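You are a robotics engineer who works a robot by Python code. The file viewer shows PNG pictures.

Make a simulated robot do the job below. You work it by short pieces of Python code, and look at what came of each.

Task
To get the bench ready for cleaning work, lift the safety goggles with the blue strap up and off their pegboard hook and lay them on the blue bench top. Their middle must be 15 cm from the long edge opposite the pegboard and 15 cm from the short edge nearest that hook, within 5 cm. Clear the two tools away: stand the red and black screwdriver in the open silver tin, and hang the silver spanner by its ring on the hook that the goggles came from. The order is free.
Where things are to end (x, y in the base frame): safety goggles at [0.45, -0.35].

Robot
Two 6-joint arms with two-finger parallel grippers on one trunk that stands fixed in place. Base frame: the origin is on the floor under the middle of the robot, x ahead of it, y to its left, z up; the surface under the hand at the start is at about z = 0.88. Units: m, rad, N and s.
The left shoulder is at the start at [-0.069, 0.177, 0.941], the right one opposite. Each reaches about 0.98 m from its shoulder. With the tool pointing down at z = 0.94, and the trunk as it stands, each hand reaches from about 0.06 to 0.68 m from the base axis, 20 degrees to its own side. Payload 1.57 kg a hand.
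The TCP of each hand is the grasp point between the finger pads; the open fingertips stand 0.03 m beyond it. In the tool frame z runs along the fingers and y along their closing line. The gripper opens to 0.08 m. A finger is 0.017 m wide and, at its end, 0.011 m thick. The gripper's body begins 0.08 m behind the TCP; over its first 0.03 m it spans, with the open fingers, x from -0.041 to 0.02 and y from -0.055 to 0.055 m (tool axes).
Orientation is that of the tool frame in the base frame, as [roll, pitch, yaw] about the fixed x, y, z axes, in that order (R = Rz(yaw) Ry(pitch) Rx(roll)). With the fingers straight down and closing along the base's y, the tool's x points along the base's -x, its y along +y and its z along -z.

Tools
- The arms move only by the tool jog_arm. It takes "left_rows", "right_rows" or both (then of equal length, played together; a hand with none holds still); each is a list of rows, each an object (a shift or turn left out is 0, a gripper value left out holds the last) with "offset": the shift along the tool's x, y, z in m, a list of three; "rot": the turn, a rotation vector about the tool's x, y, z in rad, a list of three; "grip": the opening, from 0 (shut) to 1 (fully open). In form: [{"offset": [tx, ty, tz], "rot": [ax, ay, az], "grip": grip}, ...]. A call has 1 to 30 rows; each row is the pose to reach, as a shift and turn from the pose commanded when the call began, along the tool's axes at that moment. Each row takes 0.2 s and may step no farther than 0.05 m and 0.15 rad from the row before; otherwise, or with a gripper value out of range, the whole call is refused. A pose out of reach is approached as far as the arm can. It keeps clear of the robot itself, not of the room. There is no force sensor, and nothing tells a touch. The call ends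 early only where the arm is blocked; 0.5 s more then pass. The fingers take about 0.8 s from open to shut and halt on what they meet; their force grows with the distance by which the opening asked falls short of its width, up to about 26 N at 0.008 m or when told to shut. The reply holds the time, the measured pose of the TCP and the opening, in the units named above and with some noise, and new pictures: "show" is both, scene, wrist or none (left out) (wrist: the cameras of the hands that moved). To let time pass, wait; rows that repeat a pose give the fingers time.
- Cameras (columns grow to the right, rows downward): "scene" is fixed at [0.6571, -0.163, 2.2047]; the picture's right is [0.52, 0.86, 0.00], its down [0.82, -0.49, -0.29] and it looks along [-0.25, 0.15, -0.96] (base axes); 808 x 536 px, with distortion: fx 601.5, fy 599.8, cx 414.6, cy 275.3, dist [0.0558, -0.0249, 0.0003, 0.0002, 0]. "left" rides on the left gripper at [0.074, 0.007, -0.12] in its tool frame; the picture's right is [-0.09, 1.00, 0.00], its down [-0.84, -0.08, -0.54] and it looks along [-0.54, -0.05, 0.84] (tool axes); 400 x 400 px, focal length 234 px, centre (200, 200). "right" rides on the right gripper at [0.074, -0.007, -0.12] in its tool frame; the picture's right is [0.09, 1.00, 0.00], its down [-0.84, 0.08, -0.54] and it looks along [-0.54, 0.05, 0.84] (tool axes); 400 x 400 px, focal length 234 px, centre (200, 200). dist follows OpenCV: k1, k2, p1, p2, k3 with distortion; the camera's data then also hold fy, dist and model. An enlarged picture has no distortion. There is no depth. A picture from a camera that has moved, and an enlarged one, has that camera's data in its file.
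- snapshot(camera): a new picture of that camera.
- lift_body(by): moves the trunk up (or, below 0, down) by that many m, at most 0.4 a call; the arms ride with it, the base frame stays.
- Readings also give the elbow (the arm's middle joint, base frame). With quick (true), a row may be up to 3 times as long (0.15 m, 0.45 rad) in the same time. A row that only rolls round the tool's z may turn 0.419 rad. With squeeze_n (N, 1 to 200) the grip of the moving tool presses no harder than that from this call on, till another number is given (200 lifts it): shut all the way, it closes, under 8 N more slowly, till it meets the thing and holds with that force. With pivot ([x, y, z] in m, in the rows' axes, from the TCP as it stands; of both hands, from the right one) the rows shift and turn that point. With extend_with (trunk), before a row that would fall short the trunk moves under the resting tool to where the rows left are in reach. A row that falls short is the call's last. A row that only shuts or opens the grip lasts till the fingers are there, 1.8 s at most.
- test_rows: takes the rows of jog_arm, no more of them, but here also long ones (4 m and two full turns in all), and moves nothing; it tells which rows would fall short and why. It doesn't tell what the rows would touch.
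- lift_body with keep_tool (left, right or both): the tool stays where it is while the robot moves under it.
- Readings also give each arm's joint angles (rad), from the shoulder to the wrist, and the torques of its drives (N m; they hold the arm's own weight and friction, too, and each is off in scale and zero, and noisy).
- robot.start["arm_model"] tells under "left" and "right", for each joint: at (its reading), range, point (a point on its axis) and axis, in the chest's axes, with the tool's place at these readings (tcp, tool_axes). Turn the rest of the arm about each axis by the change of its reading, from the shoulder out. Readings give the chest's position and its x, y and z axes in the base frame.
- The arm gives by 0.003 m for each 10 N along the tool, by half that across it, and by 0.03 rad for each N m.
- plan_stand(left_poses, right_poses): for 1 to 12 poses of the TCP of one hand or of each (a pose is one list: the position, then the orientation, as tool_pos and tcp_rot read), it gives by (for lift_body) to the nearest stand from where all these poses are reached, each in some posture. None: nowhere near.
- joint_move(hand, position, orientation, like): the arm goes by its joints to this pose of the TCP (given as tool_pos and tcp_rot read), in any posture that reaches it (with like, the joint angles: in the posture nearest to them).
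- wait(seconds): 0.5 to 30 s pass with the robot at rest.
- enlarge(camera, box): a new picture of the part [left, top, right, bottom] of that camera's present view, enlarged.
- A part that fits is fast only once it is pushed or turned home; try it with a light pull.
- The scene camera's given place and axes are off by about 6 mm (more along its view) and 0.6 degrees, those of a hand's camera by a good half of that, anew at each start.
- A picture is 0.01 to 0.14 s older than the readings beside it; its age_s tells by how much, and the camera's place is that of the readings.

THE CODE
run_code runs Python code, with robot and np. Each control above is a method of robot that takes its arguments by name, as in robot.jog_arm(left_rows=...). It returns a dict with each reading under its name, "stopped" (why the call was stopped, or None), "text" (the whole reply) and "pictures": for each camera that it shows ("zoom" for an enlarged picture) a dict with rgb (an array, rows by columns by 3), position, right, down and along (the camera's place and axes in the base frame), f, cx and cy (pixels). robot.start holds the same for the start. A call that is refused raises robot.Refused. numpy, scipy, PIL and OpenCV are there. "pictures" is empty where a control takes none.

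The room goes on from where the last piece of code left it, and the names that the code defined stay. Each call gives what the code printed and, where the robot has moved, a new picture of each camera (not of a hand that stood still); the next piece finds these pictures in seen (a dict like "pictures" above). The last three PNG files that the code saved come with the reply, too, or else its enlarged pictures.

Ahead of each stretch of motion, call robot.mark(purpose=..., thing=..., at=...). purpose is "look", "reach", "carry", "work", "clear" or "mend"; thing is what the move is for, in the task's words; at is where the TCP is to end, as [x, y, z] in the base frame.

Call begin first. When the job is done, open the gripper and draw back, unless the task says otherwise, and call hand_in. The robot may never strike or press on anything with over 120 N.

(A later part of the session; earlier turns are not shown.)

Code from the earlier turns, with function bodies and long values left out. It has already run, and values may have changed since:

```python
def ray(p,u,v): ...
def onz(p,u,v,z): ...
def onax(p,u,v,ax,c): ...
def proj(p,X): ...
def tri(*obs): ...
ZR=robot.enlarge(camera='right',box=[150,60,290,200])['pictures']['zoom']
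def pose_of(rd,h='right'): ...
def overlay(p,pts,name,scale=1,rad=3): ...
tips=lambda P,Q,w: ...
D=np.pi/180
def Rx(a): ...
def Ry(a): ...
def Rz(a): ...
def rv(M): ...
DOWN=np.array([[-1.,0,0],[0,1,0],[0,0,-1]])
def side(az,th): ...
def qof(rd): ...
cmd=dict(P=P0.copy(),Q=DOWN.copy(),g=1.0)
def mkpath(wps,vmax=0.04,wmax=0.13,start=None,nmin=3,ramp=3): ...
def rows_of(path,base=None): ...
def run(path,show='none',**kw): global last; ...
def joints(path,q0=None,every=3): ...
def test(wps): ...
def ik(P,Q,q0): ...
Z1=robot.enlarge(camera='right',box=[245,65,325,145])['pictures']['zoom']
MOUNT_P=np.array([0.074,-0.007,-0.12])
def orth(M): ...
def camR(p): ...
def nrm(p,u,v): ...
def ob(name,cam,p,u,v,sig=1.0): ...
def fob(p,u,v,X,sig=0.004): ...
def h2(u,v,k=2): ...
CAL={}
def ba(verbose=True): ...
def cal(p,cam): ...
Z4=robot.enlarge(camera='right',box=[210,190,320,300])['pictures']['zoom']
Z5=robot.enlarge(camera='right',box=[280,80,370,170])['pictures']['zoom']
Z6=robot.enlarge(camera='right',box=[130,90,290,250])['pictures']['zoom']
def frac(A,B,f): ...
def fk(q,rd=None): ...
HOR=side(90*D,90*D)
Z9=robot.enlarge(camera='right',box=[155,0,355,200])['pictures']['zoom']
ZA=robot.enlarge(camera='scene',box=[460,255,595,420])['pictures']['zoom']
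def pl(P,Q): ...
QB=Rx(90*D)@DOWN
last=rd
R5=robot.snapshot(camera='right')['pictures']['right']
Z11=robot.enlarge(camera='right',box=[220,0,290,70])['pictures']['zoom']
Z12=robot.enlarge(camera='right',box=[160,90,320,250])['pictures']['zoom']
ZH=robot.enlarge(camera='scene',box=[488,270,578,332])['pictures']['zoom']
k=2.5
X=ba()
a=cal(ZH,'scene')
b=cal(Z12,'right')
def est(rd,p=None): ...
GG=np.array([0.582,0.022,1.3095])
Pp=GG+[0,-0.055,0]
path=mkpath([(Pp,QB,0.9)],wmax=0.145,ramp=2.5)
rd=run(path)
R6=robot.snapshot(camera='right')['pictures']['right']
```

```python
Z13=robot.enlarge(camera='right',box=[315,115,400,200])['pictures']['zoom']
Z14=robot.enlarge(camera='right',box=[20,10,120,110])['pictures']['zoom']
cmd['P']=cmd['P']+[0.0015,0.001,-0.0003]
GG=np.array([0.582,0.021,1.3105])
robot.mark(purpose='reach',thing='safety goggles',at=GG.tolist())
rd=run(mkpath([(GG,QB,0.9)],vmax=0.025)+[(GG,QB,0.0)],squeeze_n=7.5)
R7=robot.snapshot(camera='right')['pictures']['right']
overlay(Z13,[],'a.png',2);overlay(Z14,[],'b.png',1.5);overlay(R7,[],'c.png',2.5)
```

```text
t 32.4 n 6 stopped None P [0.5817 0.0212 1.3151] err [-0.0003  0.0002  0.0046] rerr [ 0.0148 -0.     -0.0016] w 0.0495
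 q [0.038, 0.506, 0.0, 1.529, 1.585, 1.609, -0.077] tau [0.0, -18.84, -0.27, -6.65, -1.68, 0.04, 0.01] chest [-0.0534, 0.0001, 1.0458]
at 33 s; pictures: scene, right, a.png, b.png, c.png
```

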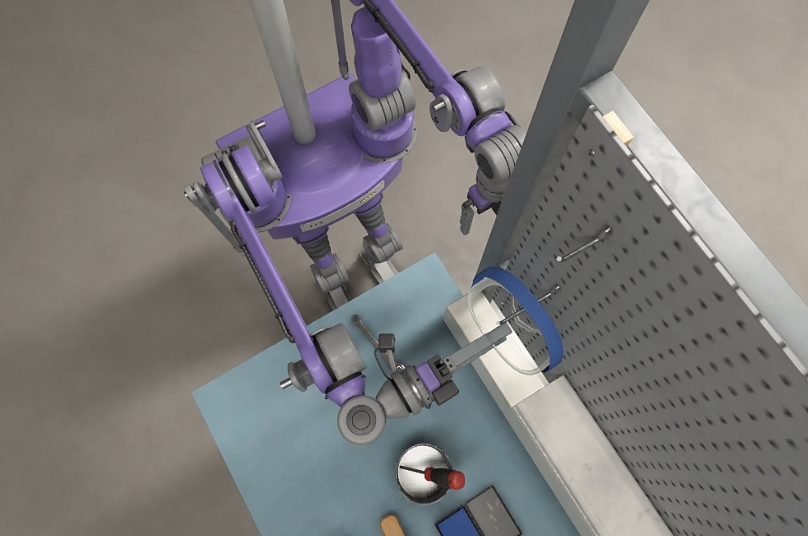

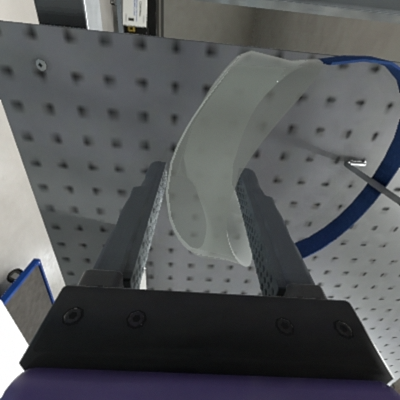

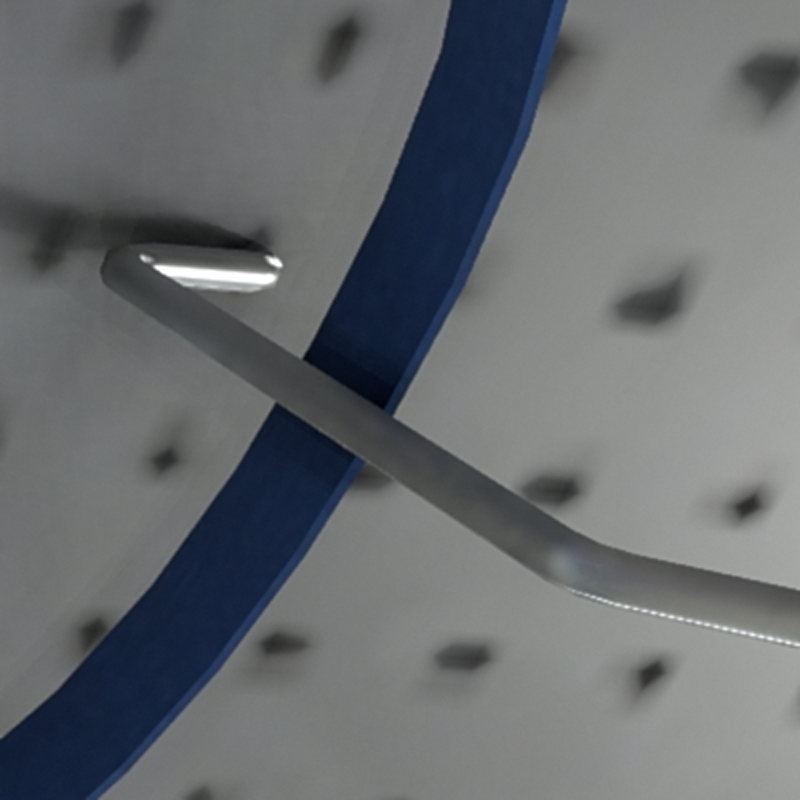

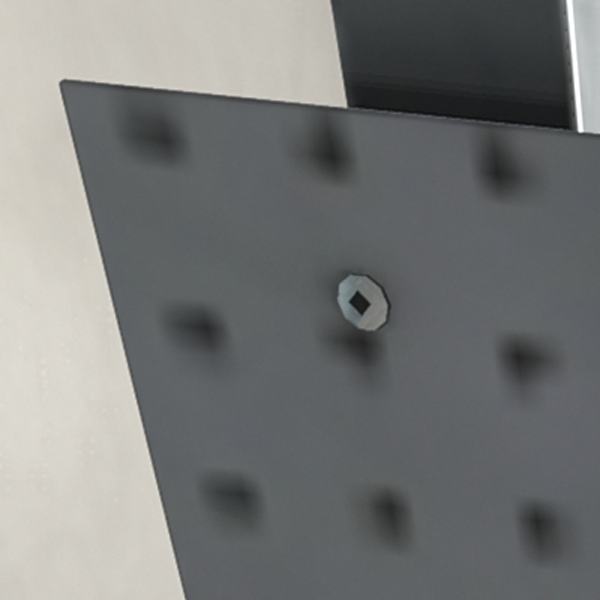

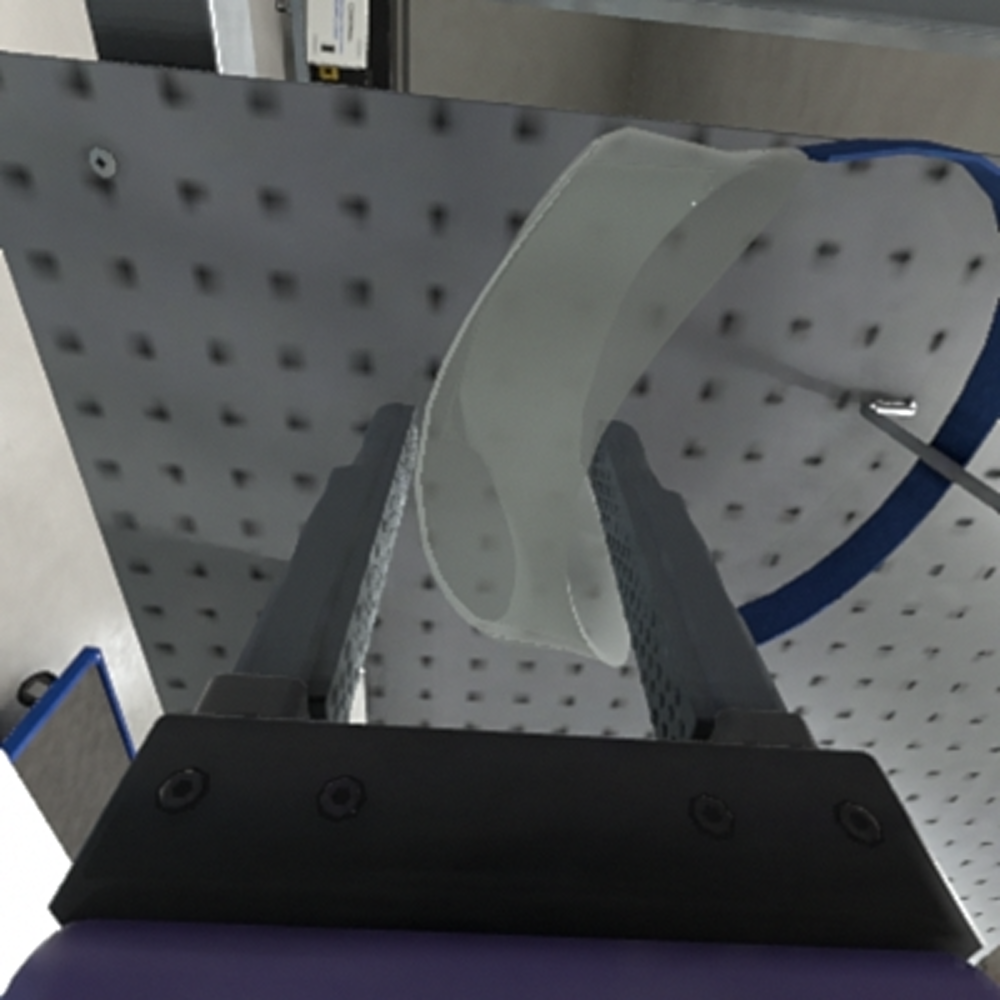

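```python
robot.mark(purpose='carry',thing='safety goggles',at=[0.45,-0.395,0.955])
GL=np.array([0.582,0.021,1.358])
path=[(GG+[0,0,dz],QB,0) for dz in (0.003,0.007,0.011,0.016,0.024,0.034,0.043,0.0475)]
rd=run(path,squeeze_n=14)
R8=robot.snapshot(camera='right')['pictures']['right']
ZB=robot.enlarge(camera='scene',box=[455,250,595,390])['pictures']['zoom']
overlay(R8,[],'a.png',2.5);overlay(ZB,[],'b.png',1.2)
```

```text
t 34.7 n 8 stopped None P [0.5823 0.0204 1.3581] err [ 0.0003 -0.0006  0.0001] rerr [0.0038 0.001  0.0016] w 0.0441
 q [0.038, 0.508, 0.0, 1.398, 1.574, 1.611, -0.072] tau [-0.39, -20.75, -0.36, -9.92, 1.28, 0.18, 0.13] chest [-0.051, 0.0009, 1.048]
at 35 s; pictures: scene, right, a.png, b.png
```

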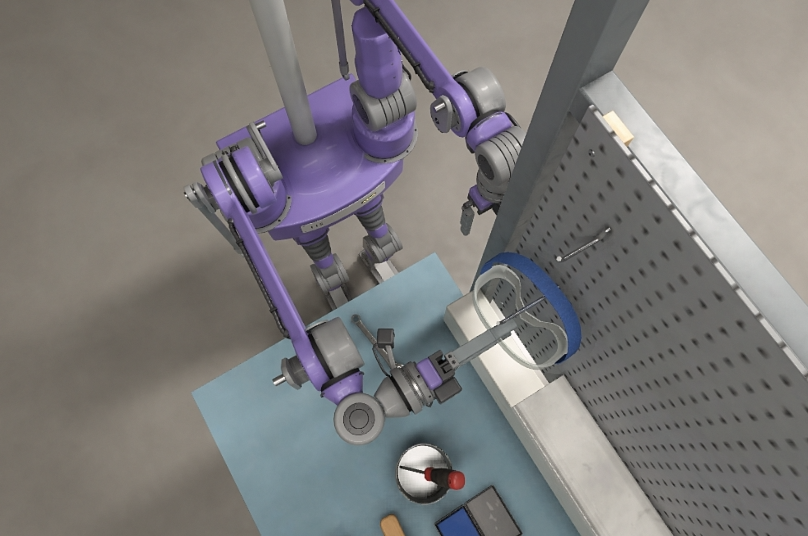

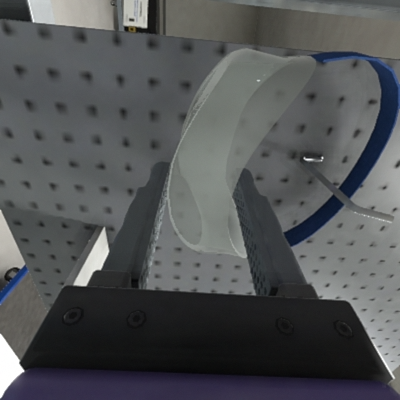

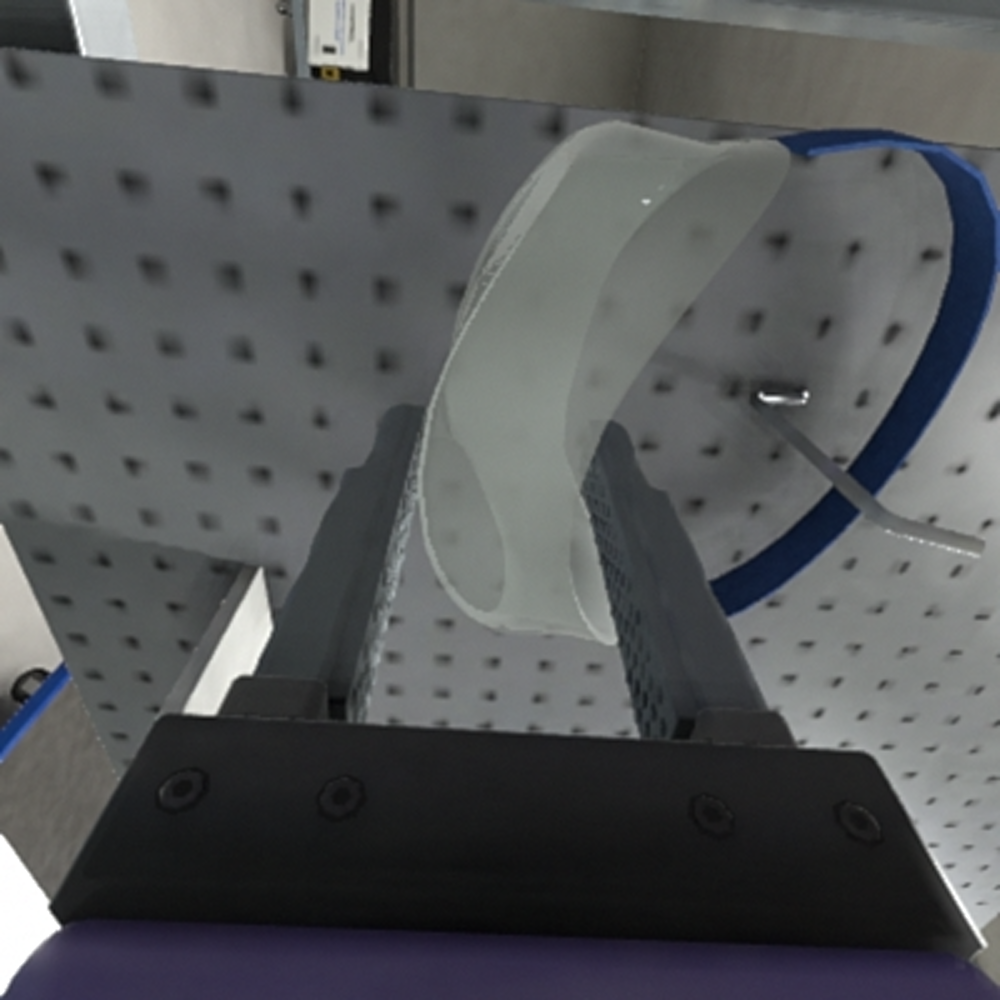

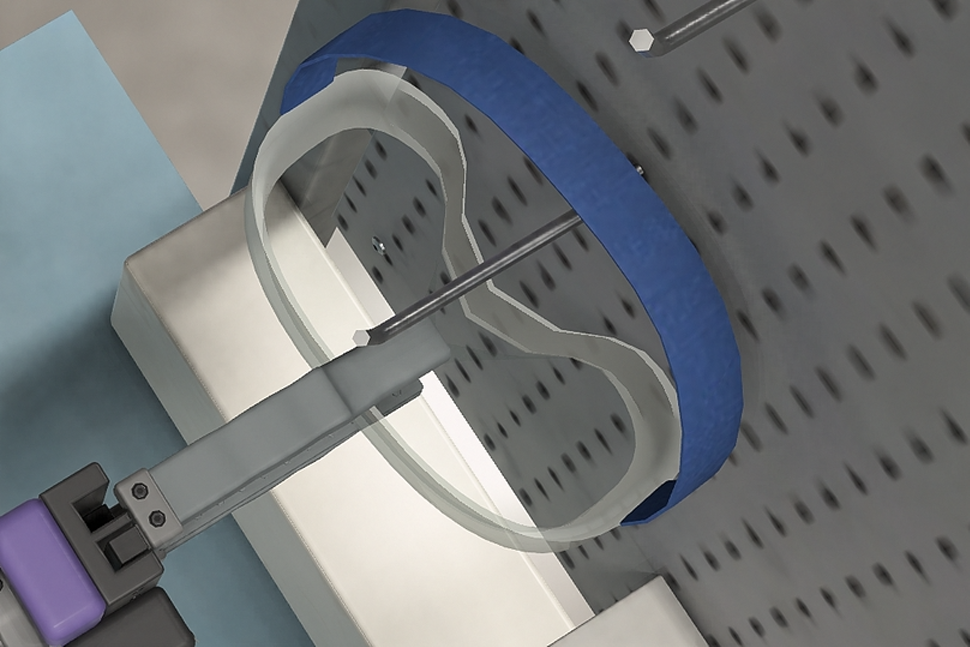

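```python
Z15=robot.enlarge(camera='right',box=[295,135,400,240])['pictures']['zoom']
Z16=robot.enlarge(camera='right',box=[280,35,400,155])['pictures']['zoom']
Z17=robot.enlarge(camera='right',box=[150,130,290,270])['pictures']['zoom']
overlay(Z15,[],'a.png',2.5);overlay(Z16,[],'b.png',2);overlay(Z17,[],'c.png',2)
```

```text
at 35 s; pictures: a.png, b.png, c.png
```

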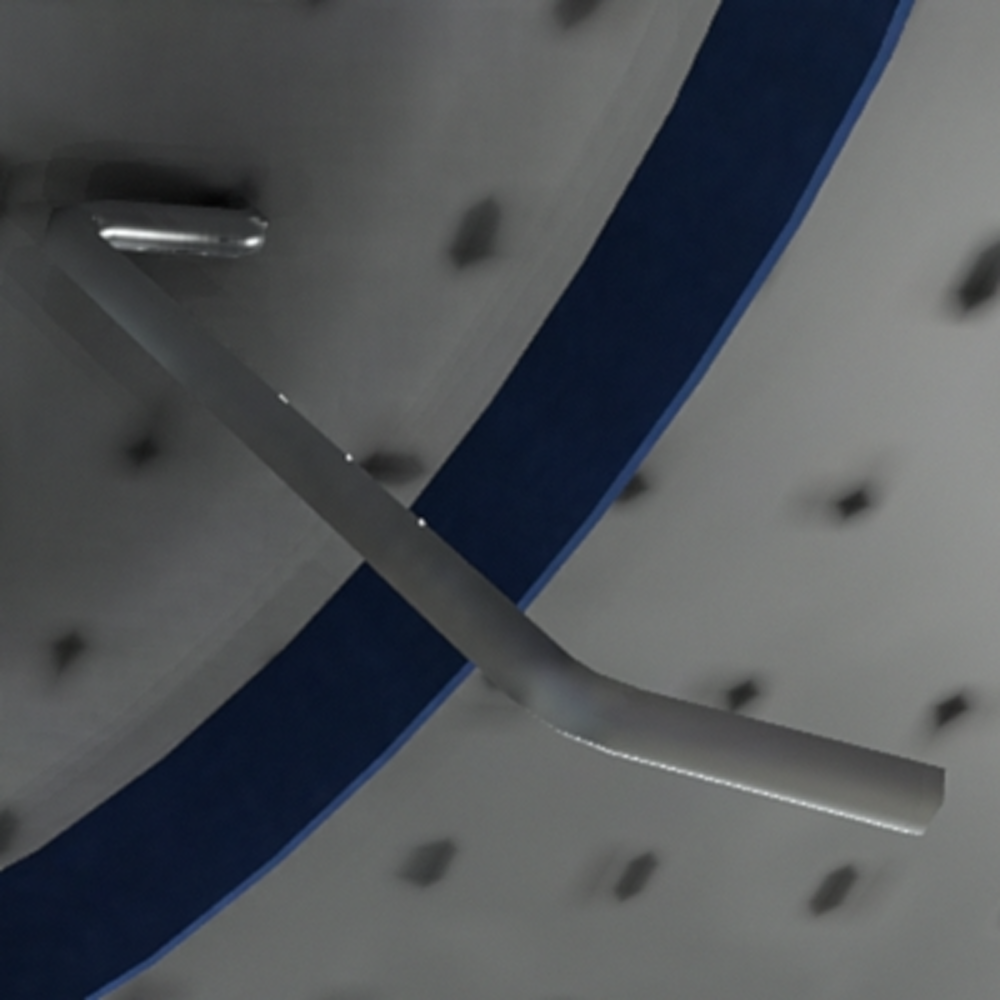

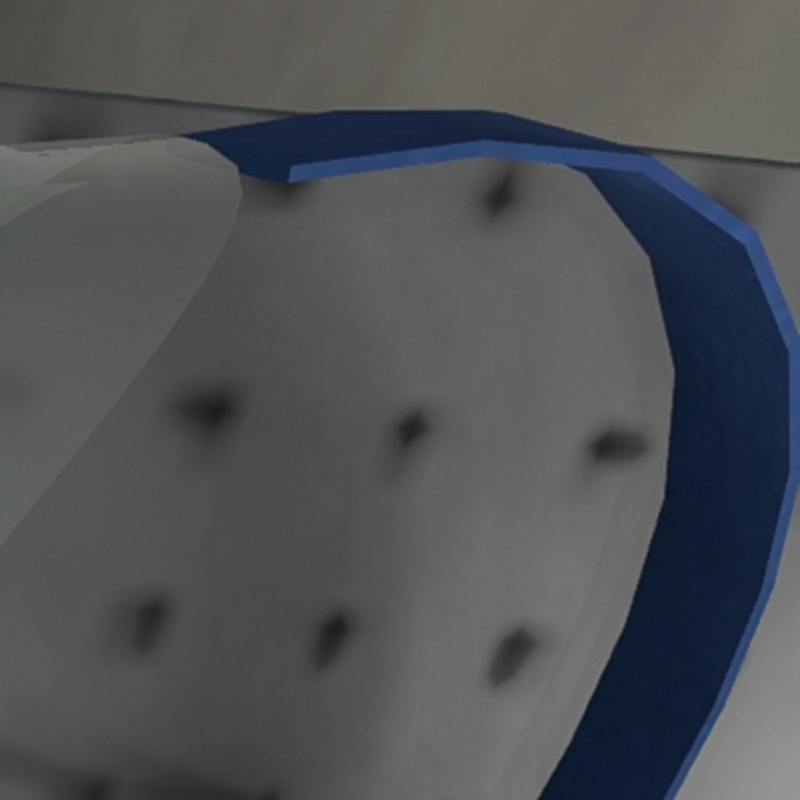

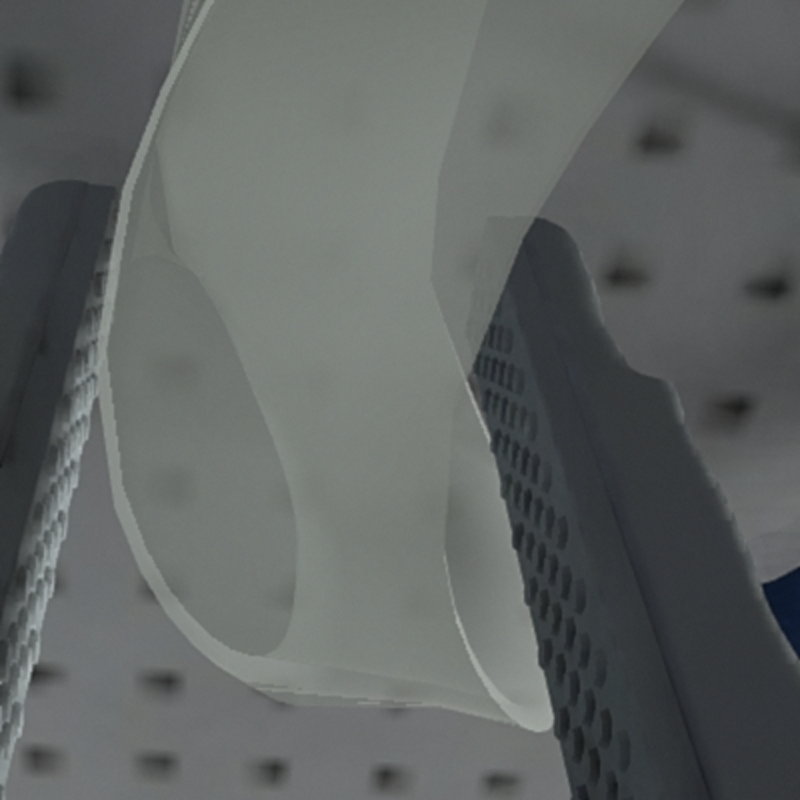

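```python
ob('htip','right',Z15,*h2(930,801,2.5),2);ob('htip','scene',ZH,*h2(153,692,1.5),2)
ob('bend','right',Z15,*h2(570,700,2.5),5);ob('bend','right',Z13,*h2(570,566,2),5)
ob('root','right',Z15,*h2(78,232,2.5),4);ob('root','right',Z13,*h2(125,268,2),4)
ob('screw','right',Z14,*h2(361,302,1.5))
X=ba(False)
for n in('htip','bend','root','top','screw','ring','jaw'):print(n,X[n])
print(CAL['c'])
d=X['htip']-X['bend'];print(d,np.linalg.norm(d),np.degrees(np.arctan2(d[2],-d[1])))
# strap edges: hand-camera edge curve against scene-camera edge curve
a=cal(ZB,'scene');b16=cal(Z16,'right');b15=cal(Z15,'right')
def dens(pts,n=25):
    pts=np.array(pts,float);return np.vstack([np.linspace(pts[i],pts[i+1],n) for i in range(len(pts)-1)])
def match(hobs,curve):
    best=min((tri(hobs,(a,*h2(*c,1.2))) for c in curve),key=lambda r:r[1][0]);return best
near=dens([(405,65),(460,95),(520,150),(580,215),(630,285),(670,360),(680,420)])
far=dens([(400,10),(470,20),(540,65),(620,140),(690,240),(735,330),(742,420)])
for uv in[(910,5),(700,380),(520,612),(270,868)]:print('near edge',match((b15,*h2(*uv,2.5)),near))
for uv in[(720,0),(500,390),(290,645)]:print('far edge',match((b15,*h2(*uv,2.5)),far))
for uv in[(798,350),(798,470),(700,750)]:print('near edge',match((b16,*h2(*uv,2)),near))
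print('strap end',tri((b16,*h2(290,175,2)),(a,*h2(281,112,1.2))))
```

```text
htip [0.5821 0.0117 1.4712]
bend [0.5819 0.0199 1.4523]
root [0.5821 0.0984 1.4492]
top [0.5819 0.1027 1.4681]
screw [0.5257 0.1037 1.1896]
ring [ 0.345  -0.1171  0.8863]
jaw [ 0.4884 -0.0943  0.8816]
{'scene': array([ 0.002 ,  0.0028, -0.0044, -0.0012,  0.0068,  0.0031]), 'right': array([-0.0007, -0.001 , -0.0001,  0.004 , -0.0028,  0.0043]), 'left': array([-0.0018, -0.0026,  0.0019,  0.0036,  0.0001, -0.0007])}
[ 0.0003 -0.0083  0.0189] 0.020669318095567768 66.35210361926563
near edge (array([0.5476, 0.068 , 1.4916]), [0.0001, 0.0001])
near edge (array([0.5815, 0.0732, 1.495 ]), [0.0001, 0.0001])
near edge (array([0.6068, 0.0755, 1.4915]), [0.0002, 0.0002])
near edge (array([0.6375, 0.074 , 1.4784]), [0.0001, 0.0001])
far edge (array([0.554 , 0.0907, 1.4943]), [0.0002, 0.0002])
far edge (array([0.5934, 0.0953, 1.4946]), [0.0002, 0.0002])
far edge (array([0.6247, 0.0959, 1.4857]), [0.0002, 0.0002])
near edge (array([0.5206, 0.0633, 1.4765]), [0.0041, 0.0041])
near edge (array([0.5266, 0.062 , 1.4822]), [0.0001, 0.0001])
near edge (array([0.5569, 0.0695, 1.4934]), [0.0001, 0.0001])
strap end (array([0.5066, 0.0426, 1.4148]), [0.0004, 0.0004])
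at 35 s; pictures: none, as the robot has not moved
```

```python
PL,QL=est(last,R8)[0],pose_of(last)[1]
pts=np.array([(0.5476,0.068,1.4916),(0.5815,0.0732,1.495),(0.6068,0.0755,1.4915),(0.6375,0.074,1.4784),(0.5266,0.062,1.4822),(0.5066,0.0426,1.4148),(0.5569,0.0695,1.4934)])
co=np.linalg.lstsq(np.c_[np.ones(len(pts)),pts[:,0]-.582,pts[:,2]-1.358],pts[:,1],rcond=None)[0];print(co,np.degrees(np.arctan(co[1:])))
rimc=dens([(340,72),(375,68),(405,80),(440,102),(460,135),(466,165),(465,215),(490,285),(556,328),(620,338),(660,375),(678,420)])
b8=cal(R8,'right');rimp=[]
for uv in[(788,185),(750,235),(700,290),(660,340),(620,398)]:
    m=match((b8,*h2(*uv,2.5)),rimc[:200]);print('rim',m);rimp.append(m[0])
b17=cal(Z17,'right')
lensb=dens([(365,128),(400,138),(430,170),(443,210),(444,260),(465,315),(520,350),(575,358),(615,385),(635,430),(632,470)])
for uv in[(175,255),(230,330),(280,450),(297,530),(293,620)]:print('lens bottom',match((b17,*h2(*uv,2)),lensb))
print(PL)
```

```text
[0.0358 0.1164 0.2704] [ 6.6376 15.1314]
rim (array([0.514 , 0.0729, 1.4256]), [0.0, 0.0])
rim (array([0.5274, 0.0814, 1.423 ]), [0.0, 0.0])
rim (array([0.5437, 0.083 , 1.4134]), [0.0, 0.0])
rim (array([0.5579, 0.0764, 1.4029]), [0.0001, 0.0001])
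rim (array([0.576 , 0.0733, 1.3937]), [0.0002, 0.0002])
lens bottom (array([0.6019, 0.0887, 1.3408]), [0.0, 0.0])
lens bottom (array([0.6203, 0.0989, 1.3502]), [0.0001, 0.0001])
lens bottom (array([0.64  , 0.0927, 1.3603]), [0.0001, 0.0001])
lens bottom (array([0.6491, 0.0841, 1.3644]), [0.0014, 0.0014])
lens bottom (array([0.6547, 0.0783, 1.3661]), [0.0088, 0.0088])
[0.582  0.0209 1.3583]
at 35 s; pictures: none, as the robot has not moved
```

```python
QD=Ry(-6.6*D)@DOWN
mid_t=np.array([0.004,0.045,0.04])
PD=np.array([0.45,-0.35,0])-QD@mid_t;PD[2]=0.952;print(PD)
Pa=PD+[0,0,0.03]
wps=[(np.array([0.58,-0.085,1.358]),QB,0),(np.array([0.51,-0.24,1.25]),frac(QB,QD,0.42),0),(PD+[0.004,0.012,0.10],frac(QB,QD,0.93),0),(Pa,QD,0)]
path=mkpath(wps,vmax=0.04,wmax=0.13);print(len(path));joints(path,every=2);test(path+[(PD,QD,0)])
for p,Q,g in path[:12]:print(p,p+Q@np.array([0,0.137,0.075]),p+Q@np.array([0,0.137,0.052]))
```

```text
[ 0.4494 -0.395   0.952 ]
20
0 [0.582  0.0109 1.358 ] q [ 0.06  0.51  1.39  1.57  1.63 -0.07] e 0.0 w6 [ 0.582 -0.209  1.358]
2 [ 0.5812 -0.0472  1.358 ] q [ 0.16  0.53  1.38  1.57  1.73 -0.07] e 0.0 w6 [ 0.581 -0.267  1.358]
4 [ 0.5732 -0.1211  1.3503] q [ 0.28  0.56  1.35  1.52  1.85 -0.09] e 0.0 w6 [ 0.573 -0.341  1.362]
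6 [ 0.5468 -0.1754  1.3137] q [ 0.37  0.52  1.34  1.27  1.89 -0.19] e 0.0 w6 [ 0.543 -0.386  1.376]
8 [ 0.5216 -0.217   1.2731] q [ 0.43  0.45  1.36  1.02  1.86 -0.3 ] e 0.0 w6 [ 0.513 -0.406  1.385]
10 [ 0.5001 -0.264   1.2265] q [ 0.47  0.38  1.4   0.78  1.8  -0.41] e 0.0 w6 [ 0.488 -0.42   1.381]
12 [ 0.4811 -0.3109  1.176 ] q [ 0.5   0.32  1.49  0.55  1.7  -0.48] e 0.0 w6 [ 0.464 -0.425  1.363]
14 [ 0.4642 -0.354   1.1174] q [ 0.5   0.26  1.63  0.35  1.57 -0.51] e 0.0 w6 [ 0.443 -0.42   1.326]
16 [ 0.4531 -0.3838  1.049 ] q [ 0.49  0.25  1.83  0.18  1.46 -0.5 ] e 0.0 w6 [ 0.429 -0.406  1.267]
18 [ 0.4496 -0.3941  0.9921] q [ 0.47  0.29  2.    0.1   1.41 -0.48] e 0.0 w6 [ 0.424 -0.397  1.211]
19 [ 0.4494 -0.395   0.982 ] q [ 0.47  0.3   2.03  0.09  1.4  -0.48] e 0.0 w6 [ 0.424 -0.395  1.201]
every row is in reach
[0.582  0.0109 1.358 ] [0.582  0.0859 1.495 ] [0.582  0.0629 1.495 ]
[ 0.5818 -0.0118  1.358 ] [0.5818 0.0632 1.495 ] [0.5818 0.0402 1.495 ]
[ 0.5812 -0.0472  1.358 ] [0.5812 0.0278 1.495 ] [0.5812 0.0048 1.495 ]
[ 0.58  -0.085  1.358] [ 0.58  -0.01   1.495] [ 0.58  -0.033  1.495]
[ 0.5732 -0.1211  1.3503] [ 0.573  -0.0392  1.4833] [ 0.573  -0.0621  1.4844]
[ 0.5602 -0.1516  1.3329] [ 0.5598 -0.0551  1.4558] [ 0.5596 -0.0778  1.4595]
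[ 0.5468 -0.1754  1.3137] [ 0.5463 -0.0647  1.4238] [ 0.5459 -0.0867  1.4303]
[ 0.534  -0.1965  1.2939] [ 0.5335 -0.073   1.3896] [ 0.5329 -0.0941  1.3987]
[ 0.5216 -0.217   1.2731] [ 0.5215 -0.0828  1.353 ] [ 0.5207 -0.1026  1.3646]
[ 0.5103 -0.2393  1.2506] [ 0.5106 -0.0964  1.3135] [ 0.5095 -0.1146  1.3275]
[ 0.5001 -0.264   1.2265] [ 0.5011 -0.1144  1.2714] [ 0.4998 -0.1307  1.2875]
[ 0.4903 -0.2878  1.2019] [ 0.4922 -0.1339  1.2281] [ 0.4906 -0.1481  1.2461]
at 35 s; pictures: scene
```

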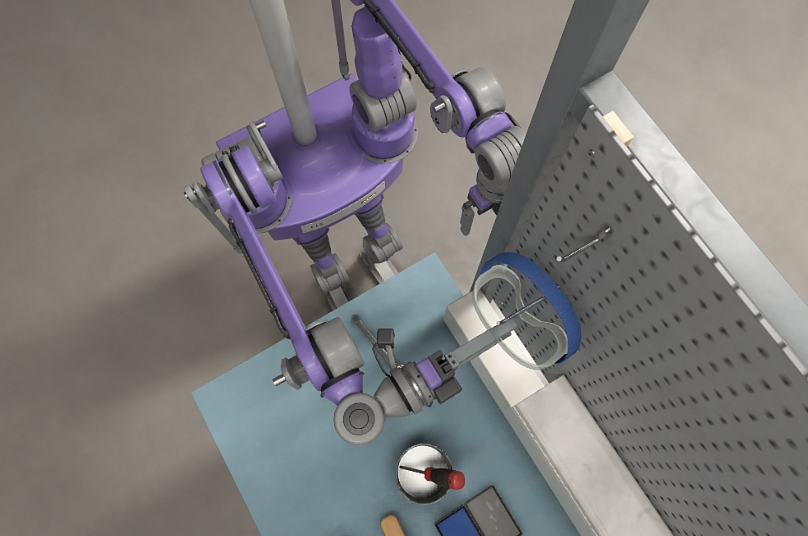

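```python
robot.mark(purpose='carry',thing='safety goggles',at=PD.tolist())
path=mkpath(wps,vmax=0.034,wmax=0.12,ramp=4)
rd=run(path)
R9=robot.snapshot(camera='right')['pictures']['right']
ZC=robot.enlarge(camera='scene',box=[200,330,360,470])['pictures']['zoom']
overlay(R9,[],'a.png',2.5);overlay(ZC,[],'b.png',1.2)
```

```text
t 39.7 n 23 stopped None P [ 0.4496 -0.3938  0.98  ] err [ 0.0002  0.0012 -0.002 ] rerr [0.0016 0.0032 0.0058] w 0.0441
 q [0.468, 0.302, 0.0, 2.033, 0.086, 1.407, -0.48] tau [0.86, -16.26, -0.28, -9.12, 0.14, 0.01, 0.02] chest [-0.0513, 0.0009, 1.048]
at 40 s; pictures: scene, right, a.png, b.png
```

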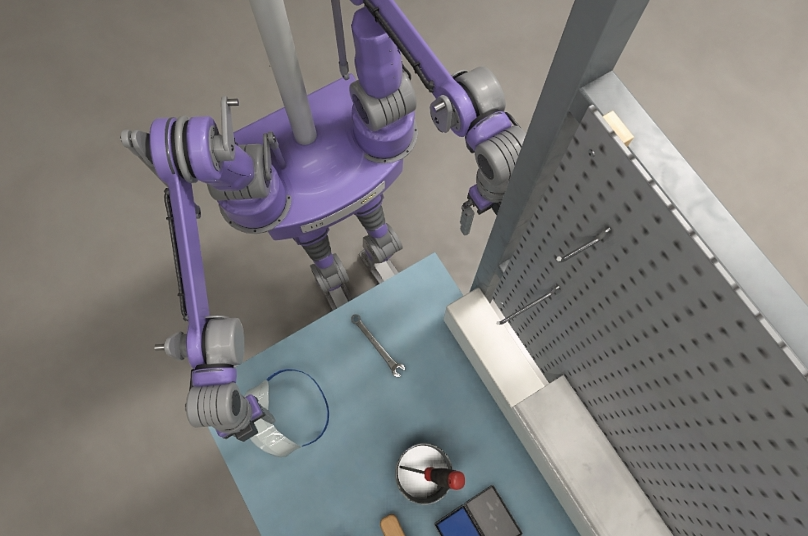

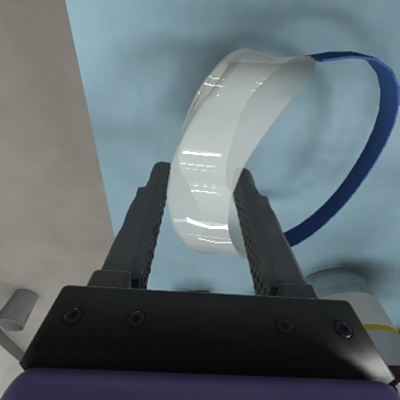

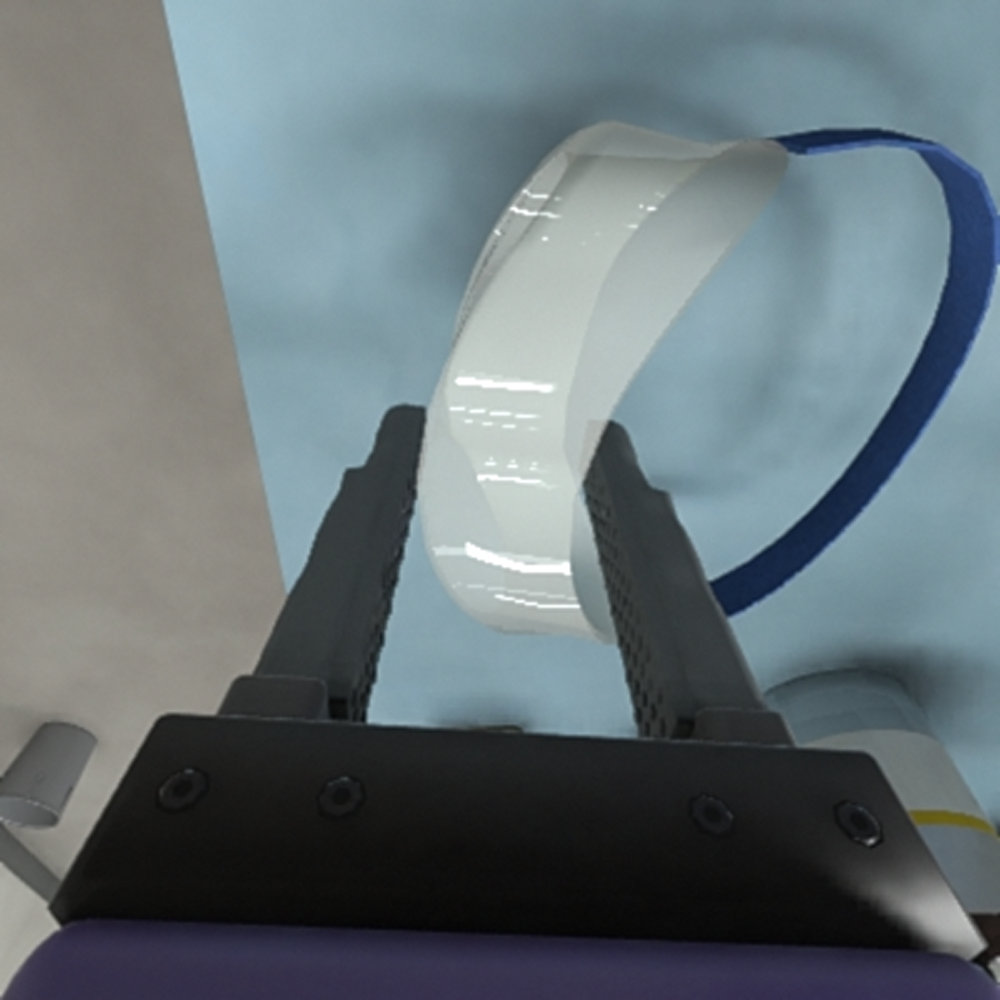

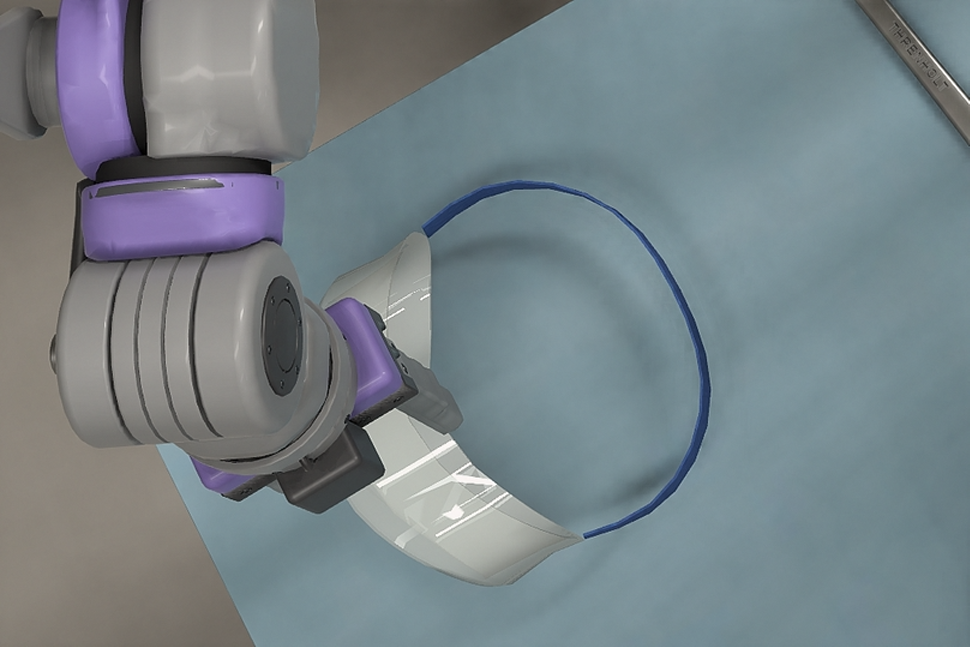

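```python
Pn,Qn=est(last,R9)[0],pose_of(last)[1]
toT=lambda X:QL.T@(np.array(X)-PL)
for n,Xw in [('rim',r_) for r_ in rimp]+[('strap',(0.5934,0.0953,1.4946)),('strap',(0.554,0.0907,1.4943)),('strap',(0.6247,0.0959,1.4857)),('lensb',(0.6203,0.0989,1.3502)),('end',(0.5066,0.0426,1.4148))]:
    print(n,Pn+Qn@toT(Xw))
print(tri((cal(Z16,'right')|{k_:cal(R9,'right')[k_] for k_ in('position','right','down','along')},*h2(290,175,2)),(cal(ZC,'scene'),*h2(424,228,1.2))))
robot.mark(purpose='carry',thing='safety goggles',at=PD.tolist())
PD[2]=0.952
rd=run([(PD+[0,0,dz],QD,0) for dz in (0.025,0.016,0.008,0.003,0)])
R10=robot.snapshot(camera='right')['pictures']['right']
ZD=robot.enlarge(camera='scene',box=[200,330,360,470])['pictures']['zoom']
overlay(R10,[],'a.png',2.5);overlay(ZD,[],'b.png',1.2)
```

```text
rim [ 0.3875 -0.3275  0.922 ]
rim [ 0.4018 -0.3301  0.9151]
rim [ 0.4182 -0.3396  0.9153]
rim [ 0.4317 -0.35    0.9236]
rim [ 0.4493 -0.3591  0.9287]
strap [ 0.4685 -0.2581  0.9086]
strap [ 0.4288 -0.2586  0.9087]
strap [ 0.4997 -0.2668  0.9116]
lensb [ 0.4965 -0.4023  0.9084]
end [ 0.3768 -0.3384  0.9513]
(array([ 0.3773, -0.3379,  0.9519]), [0.0002, 0.0002])
t 40.9 n 5 stopped None P [ 0.4492 -0.3934  0.9561] err [-0.0002  0.0016  0.0041] rerr [0.0016 0.0032 0.0038] w 0.0441
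 q [0.464, 0.344, 0.0, 2.11, 0.086, 1.407, -0.475] tau [0.88, -15.5, -0.22, -5.98, -0.34, 0.32, 0.05] chest [-0.05, -0.0005, 1.0492]
at 41 s; pictures: scene, right, a.png, b.png
```

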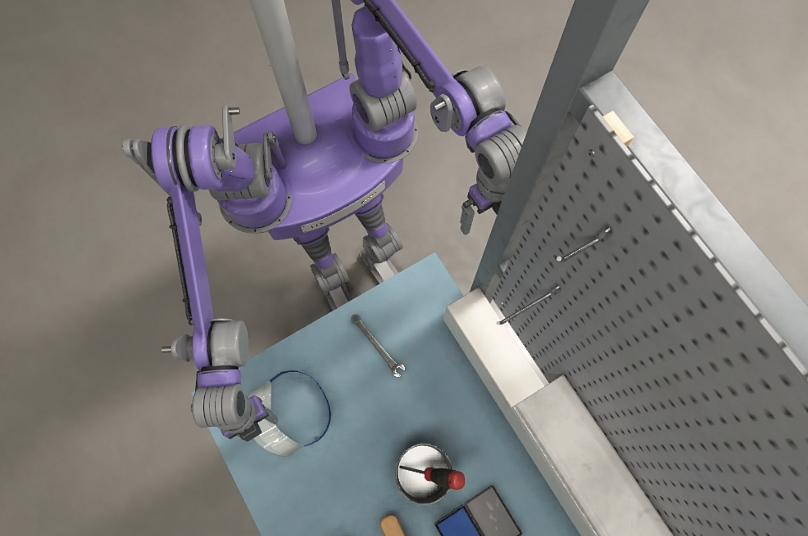

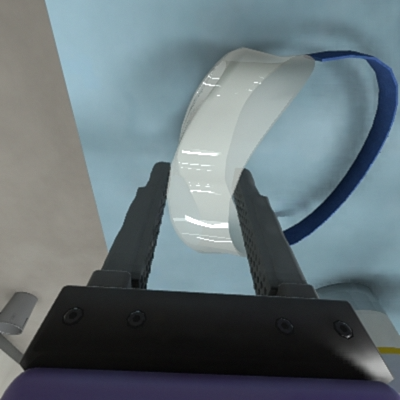

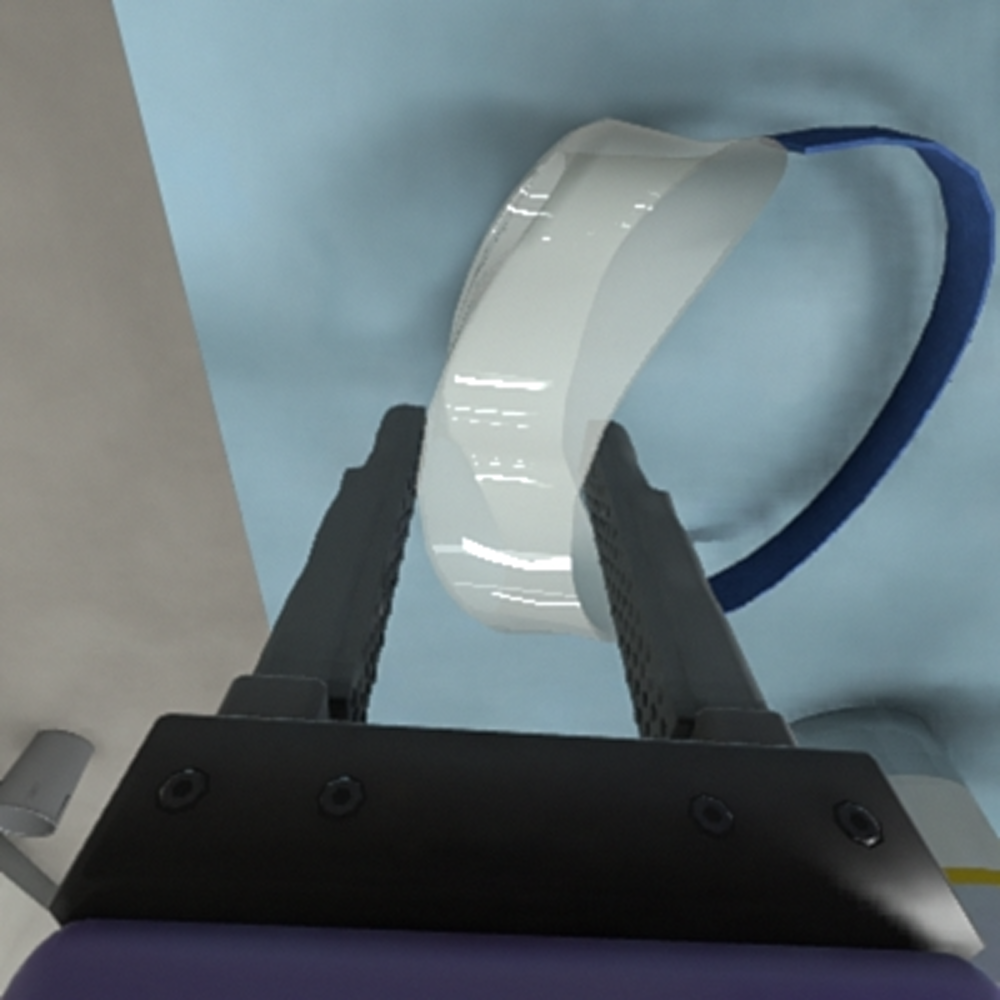

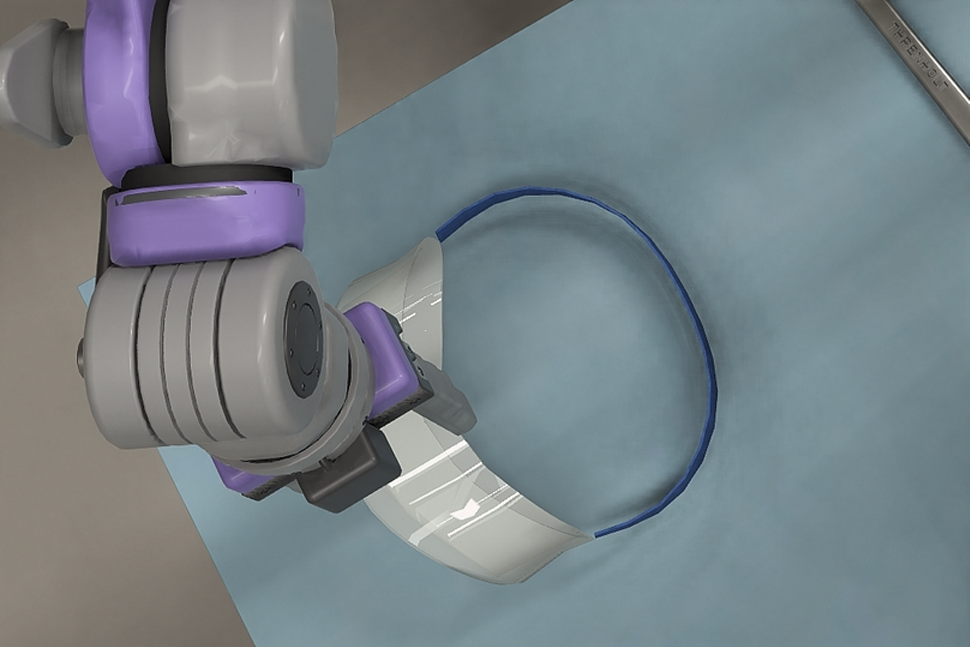

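```python
zr=cal(ZR,'right');z1=cal(Z1,'right');z4=cal(Z4,'right');z5=cal(Z5,'right');z6=cal(Z6,'right')
zs=0.882
for nm,p,kk,prs in [('ZR',zr,2.5,[((608,300),(663,300)),((604,500),(656,500)),((597,670),(651,670))]),('Z4',z4,2,[((632,0),(770,0)),((578,260),(708,260))]),('Z6',z6,2.5,[((818,0),(928,0)),((745,250),(850,250))]),('Z5',z5,2,[((210,700),(385,700))])]:
    for l,r_ in prs:
        a_,b_=onz(p,*h2(*l,kk),zs),onz(p,*h2(*r_,kk),zs);m=(a_+b_)/2;d=m-X['ring'];print(nm,m,'w',round(abs((b_-a_)@[-.139,.99,0]),4),'ang',np.degrees(np.arctan2(d[1],d[0])).round(1))
# ring wall height: inner top vertex against the vertex under it
top=onz(z5,*h2(515,346),X['ring'][2])
for t in (0.006,0.007,0.008,0.009,0.01):print(t,(proj(z5,top-[0,0,t])+.5)*2-.5,(proj(z5,onz(z5,*h2(514,292),X['ring'][2])-[0,0,t])+.5)*2-.5)
robot.mark(purpose='clear',thing='safety goggles',at=(PD+[0,0,0.06]).tolist())
st=(PD,QD,0.8)
rd=run([st]+mkpath([(PD-0.06*QD[:,2],QD,0.8)],start=st,vmax=0.03,ramp=2))
ZE=robot.enlarge(camera='scene',box=[200,330,360,470])['pictures']['zoom']
```

```text
ZR [ 0.3713 -0.1131  0.882 ] w 0.0129 ang 8.7
ZR [ 0.4177 -0.1063  0.882 ] w 0.013 ang 8.5
ZR [ 0.4622 -0.1     0.882 ] w 0.0143 ang 8.3
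Z4 [ 0.3958 -0.11    0.882 ] w 0.0141 ang 8.0
Z4 [ 0.4295 -0.1053  0.882 ] w 0.0146 ang 8.0
Z6 [ 0.4039 -0.1086  0.882 ] w 0.0134 ang 8.3
Z6 [ 0.4348 -0.1047  0.882 ] w 0.014 ang 7.9
Z5 [ 0.3713 -0.1134  0.882 ] w 0.0135 ang 8.1
0.006 [472.8681 325.1185] [471.3501 272.7282]
0.007 [466.1266 321.7772] [464.5294 269.6462]
0.008 [459.4616 318.4739] [457.7871 266.5997]
0.009 [452.8718 315.2078] [451.1219 263.5879]
0.01 [446.3559 311.9784] [444.5324 260.6104]
t 42.9 n 5 stopped None P [ 0.4428 -0.3958  1.0121] err [ 0.0003 -0.0008  0.0005] rerr [0.0016 0.0032 0.0038] w 0.064
 q [0.476, 0.244, 0.0, 1.948, 0.087, 1.408, -0.487] tau [-0.13, -15.29, -0.25, -8.91, 0.02, -0.14, 0.11] chest [-0.0511, 0.0007, 1.0489]
at 43 s; pictures: scene, right, 125_zoom.png
```

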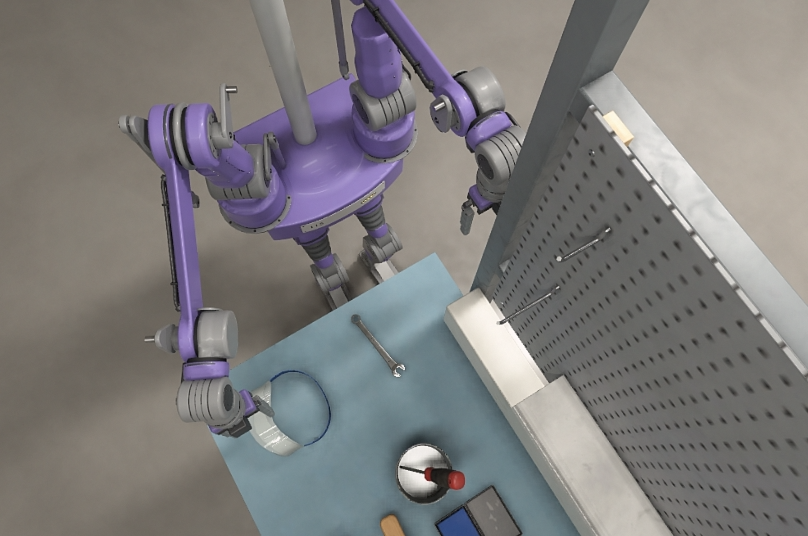

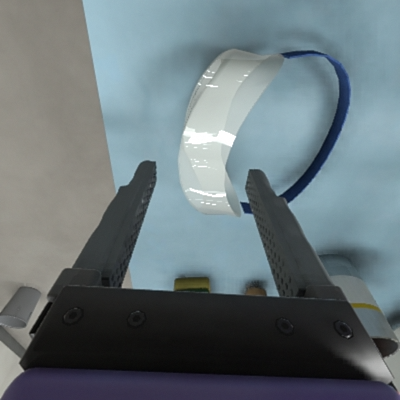

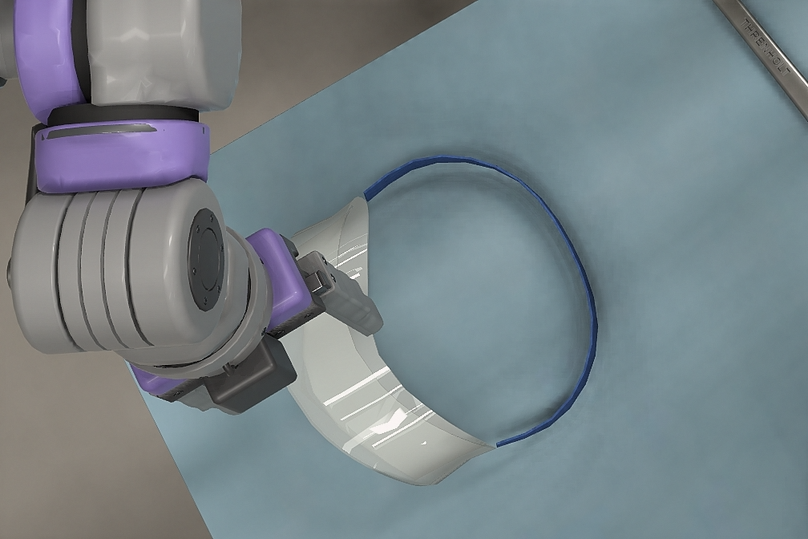

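```python
tilt=18*D;yawS=8.1*D;sdir=np.array([np.cos(yawS),np.sin(yawS),0])
QS=Rz(yawS)@Ry(tilt)@DOWN
RC=np.array([0.345,-0.1171,0.8818])
corner=RC+0.088*sdir;corner[2]=0.8775
PS=corner-QS@np.array([-0.0085,0,0.03]);print(PS)
RING=QS.T@(RC-PS);print('ring in tool',RING)
HT=X['htip'];HB=X['bend'];HR=X['root'];tdir=(HB-HT)/np.linalg.norm(HB-HT)
def hang(ringpos,az,psi):
    Q=side(az*D,np.pi/2-psi*D+tilt);return ringpos-Q@RING,Q,0.0
q0=np.array([0,.5,1.0,1.2,1.1,1.5])
for az_,psi in [(55,55),(60,55),(60,50),(65,50),(55,60)]:
    w=hang(HT-0.02*tdir,az_,psi);q,e=ik(w[0],w[1],q0);n=w[1]@np.array([-np.sin(tilt),0,np.cos(tilt)])
    print(az_,psi,w[0],q.round(2),round(e,4),'ang',np.degrees(np.arccos(n@tdir)).round(1))
seq=[(PS+[0,0,.05],QS,0),(PS,QS,0),(PS+[0,0,.05],QS,0),(np.array([0.47,-0.12,1.2]),frac(QS,hang(HT,60,52)[1],0.55),0),hang(HT-0.025*tdir,60,52),hang(HB-0.004*tdir,62,45),hang(HB+[0,0.004,0],80,22),hang(HB+[0,0.03,-0.004],90,0)]
test(seq)
q=qof(last)
for w in seq:
    q,e=ik(w[0],w[1],q);print(w[0],q.round(2),round(e,4))
```

```text
[ 0.4333 -0.1045  0.9087]
ring in tool [ 0.0765 -0.      0.0531]
55 55 [ 0.5317 -0.0688  1.4604] [0.09 0.4  0.6  0.89 1.11 1.84] 0.0 ang 20.8
60 55 [ 0.5382 -0.073   1.4604] [0.12 0.52 0.52 0.93 1.19 1.76] 0.0054 ang 18.9
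60 50 [ 0.5396 -0.0705  1.4528] [0.13 0.35 0.75 1.01 1.2  1.72] 0.0 ang 22.9
65 50 [ 0.5462 -0.0739  1.4528] [0.15 0.54 0.59 1.02 1.29 1.66] 0.0 ang 21.3
55 60 [ 0.5304 -0.0706  1.4682] [0.07 0.48 0.48 0.83 1.1  1.88] 0.0129 ang 17.5
every row is in reach
[ 0.4333 -0.1045  0.9587] [-0.16  0.42  2.08 -0.01  1.81  0.02] 0.0
[ 0.4333 -0.1045  0.9087] [-0.16  0.51  2.21 -0.01  1.81  0.02] 0.0
[ 0.4333 -0.1045  0.9587] [-0.16  0.42  2.08 -0.01  1.81  0.02] 0.0
[ 0.47 -0.12  1.2 ] [0.17 0.27 1.49 0.67 1.77 0.9 ] 0.0
[ 0.5391 -0.0736  1.4604] [0.13 0.48 0.58 0.97 1.2  1.74] 0.0
[ 0.5434 -0.0541  1.4119] [0.12 0.2  1.04 1.1  1.21 1.68] 0.0
[ 0.5718 -0.0335  1.3797] [0.14 0.37 1.36 1.51 1.53 1.5 ] 0.0
[0.5819 0.0231 1.3591] [0.02 0.51 1.61 1.88 1.61 1.51] 0.0
at 43 s; pictures: scene
```

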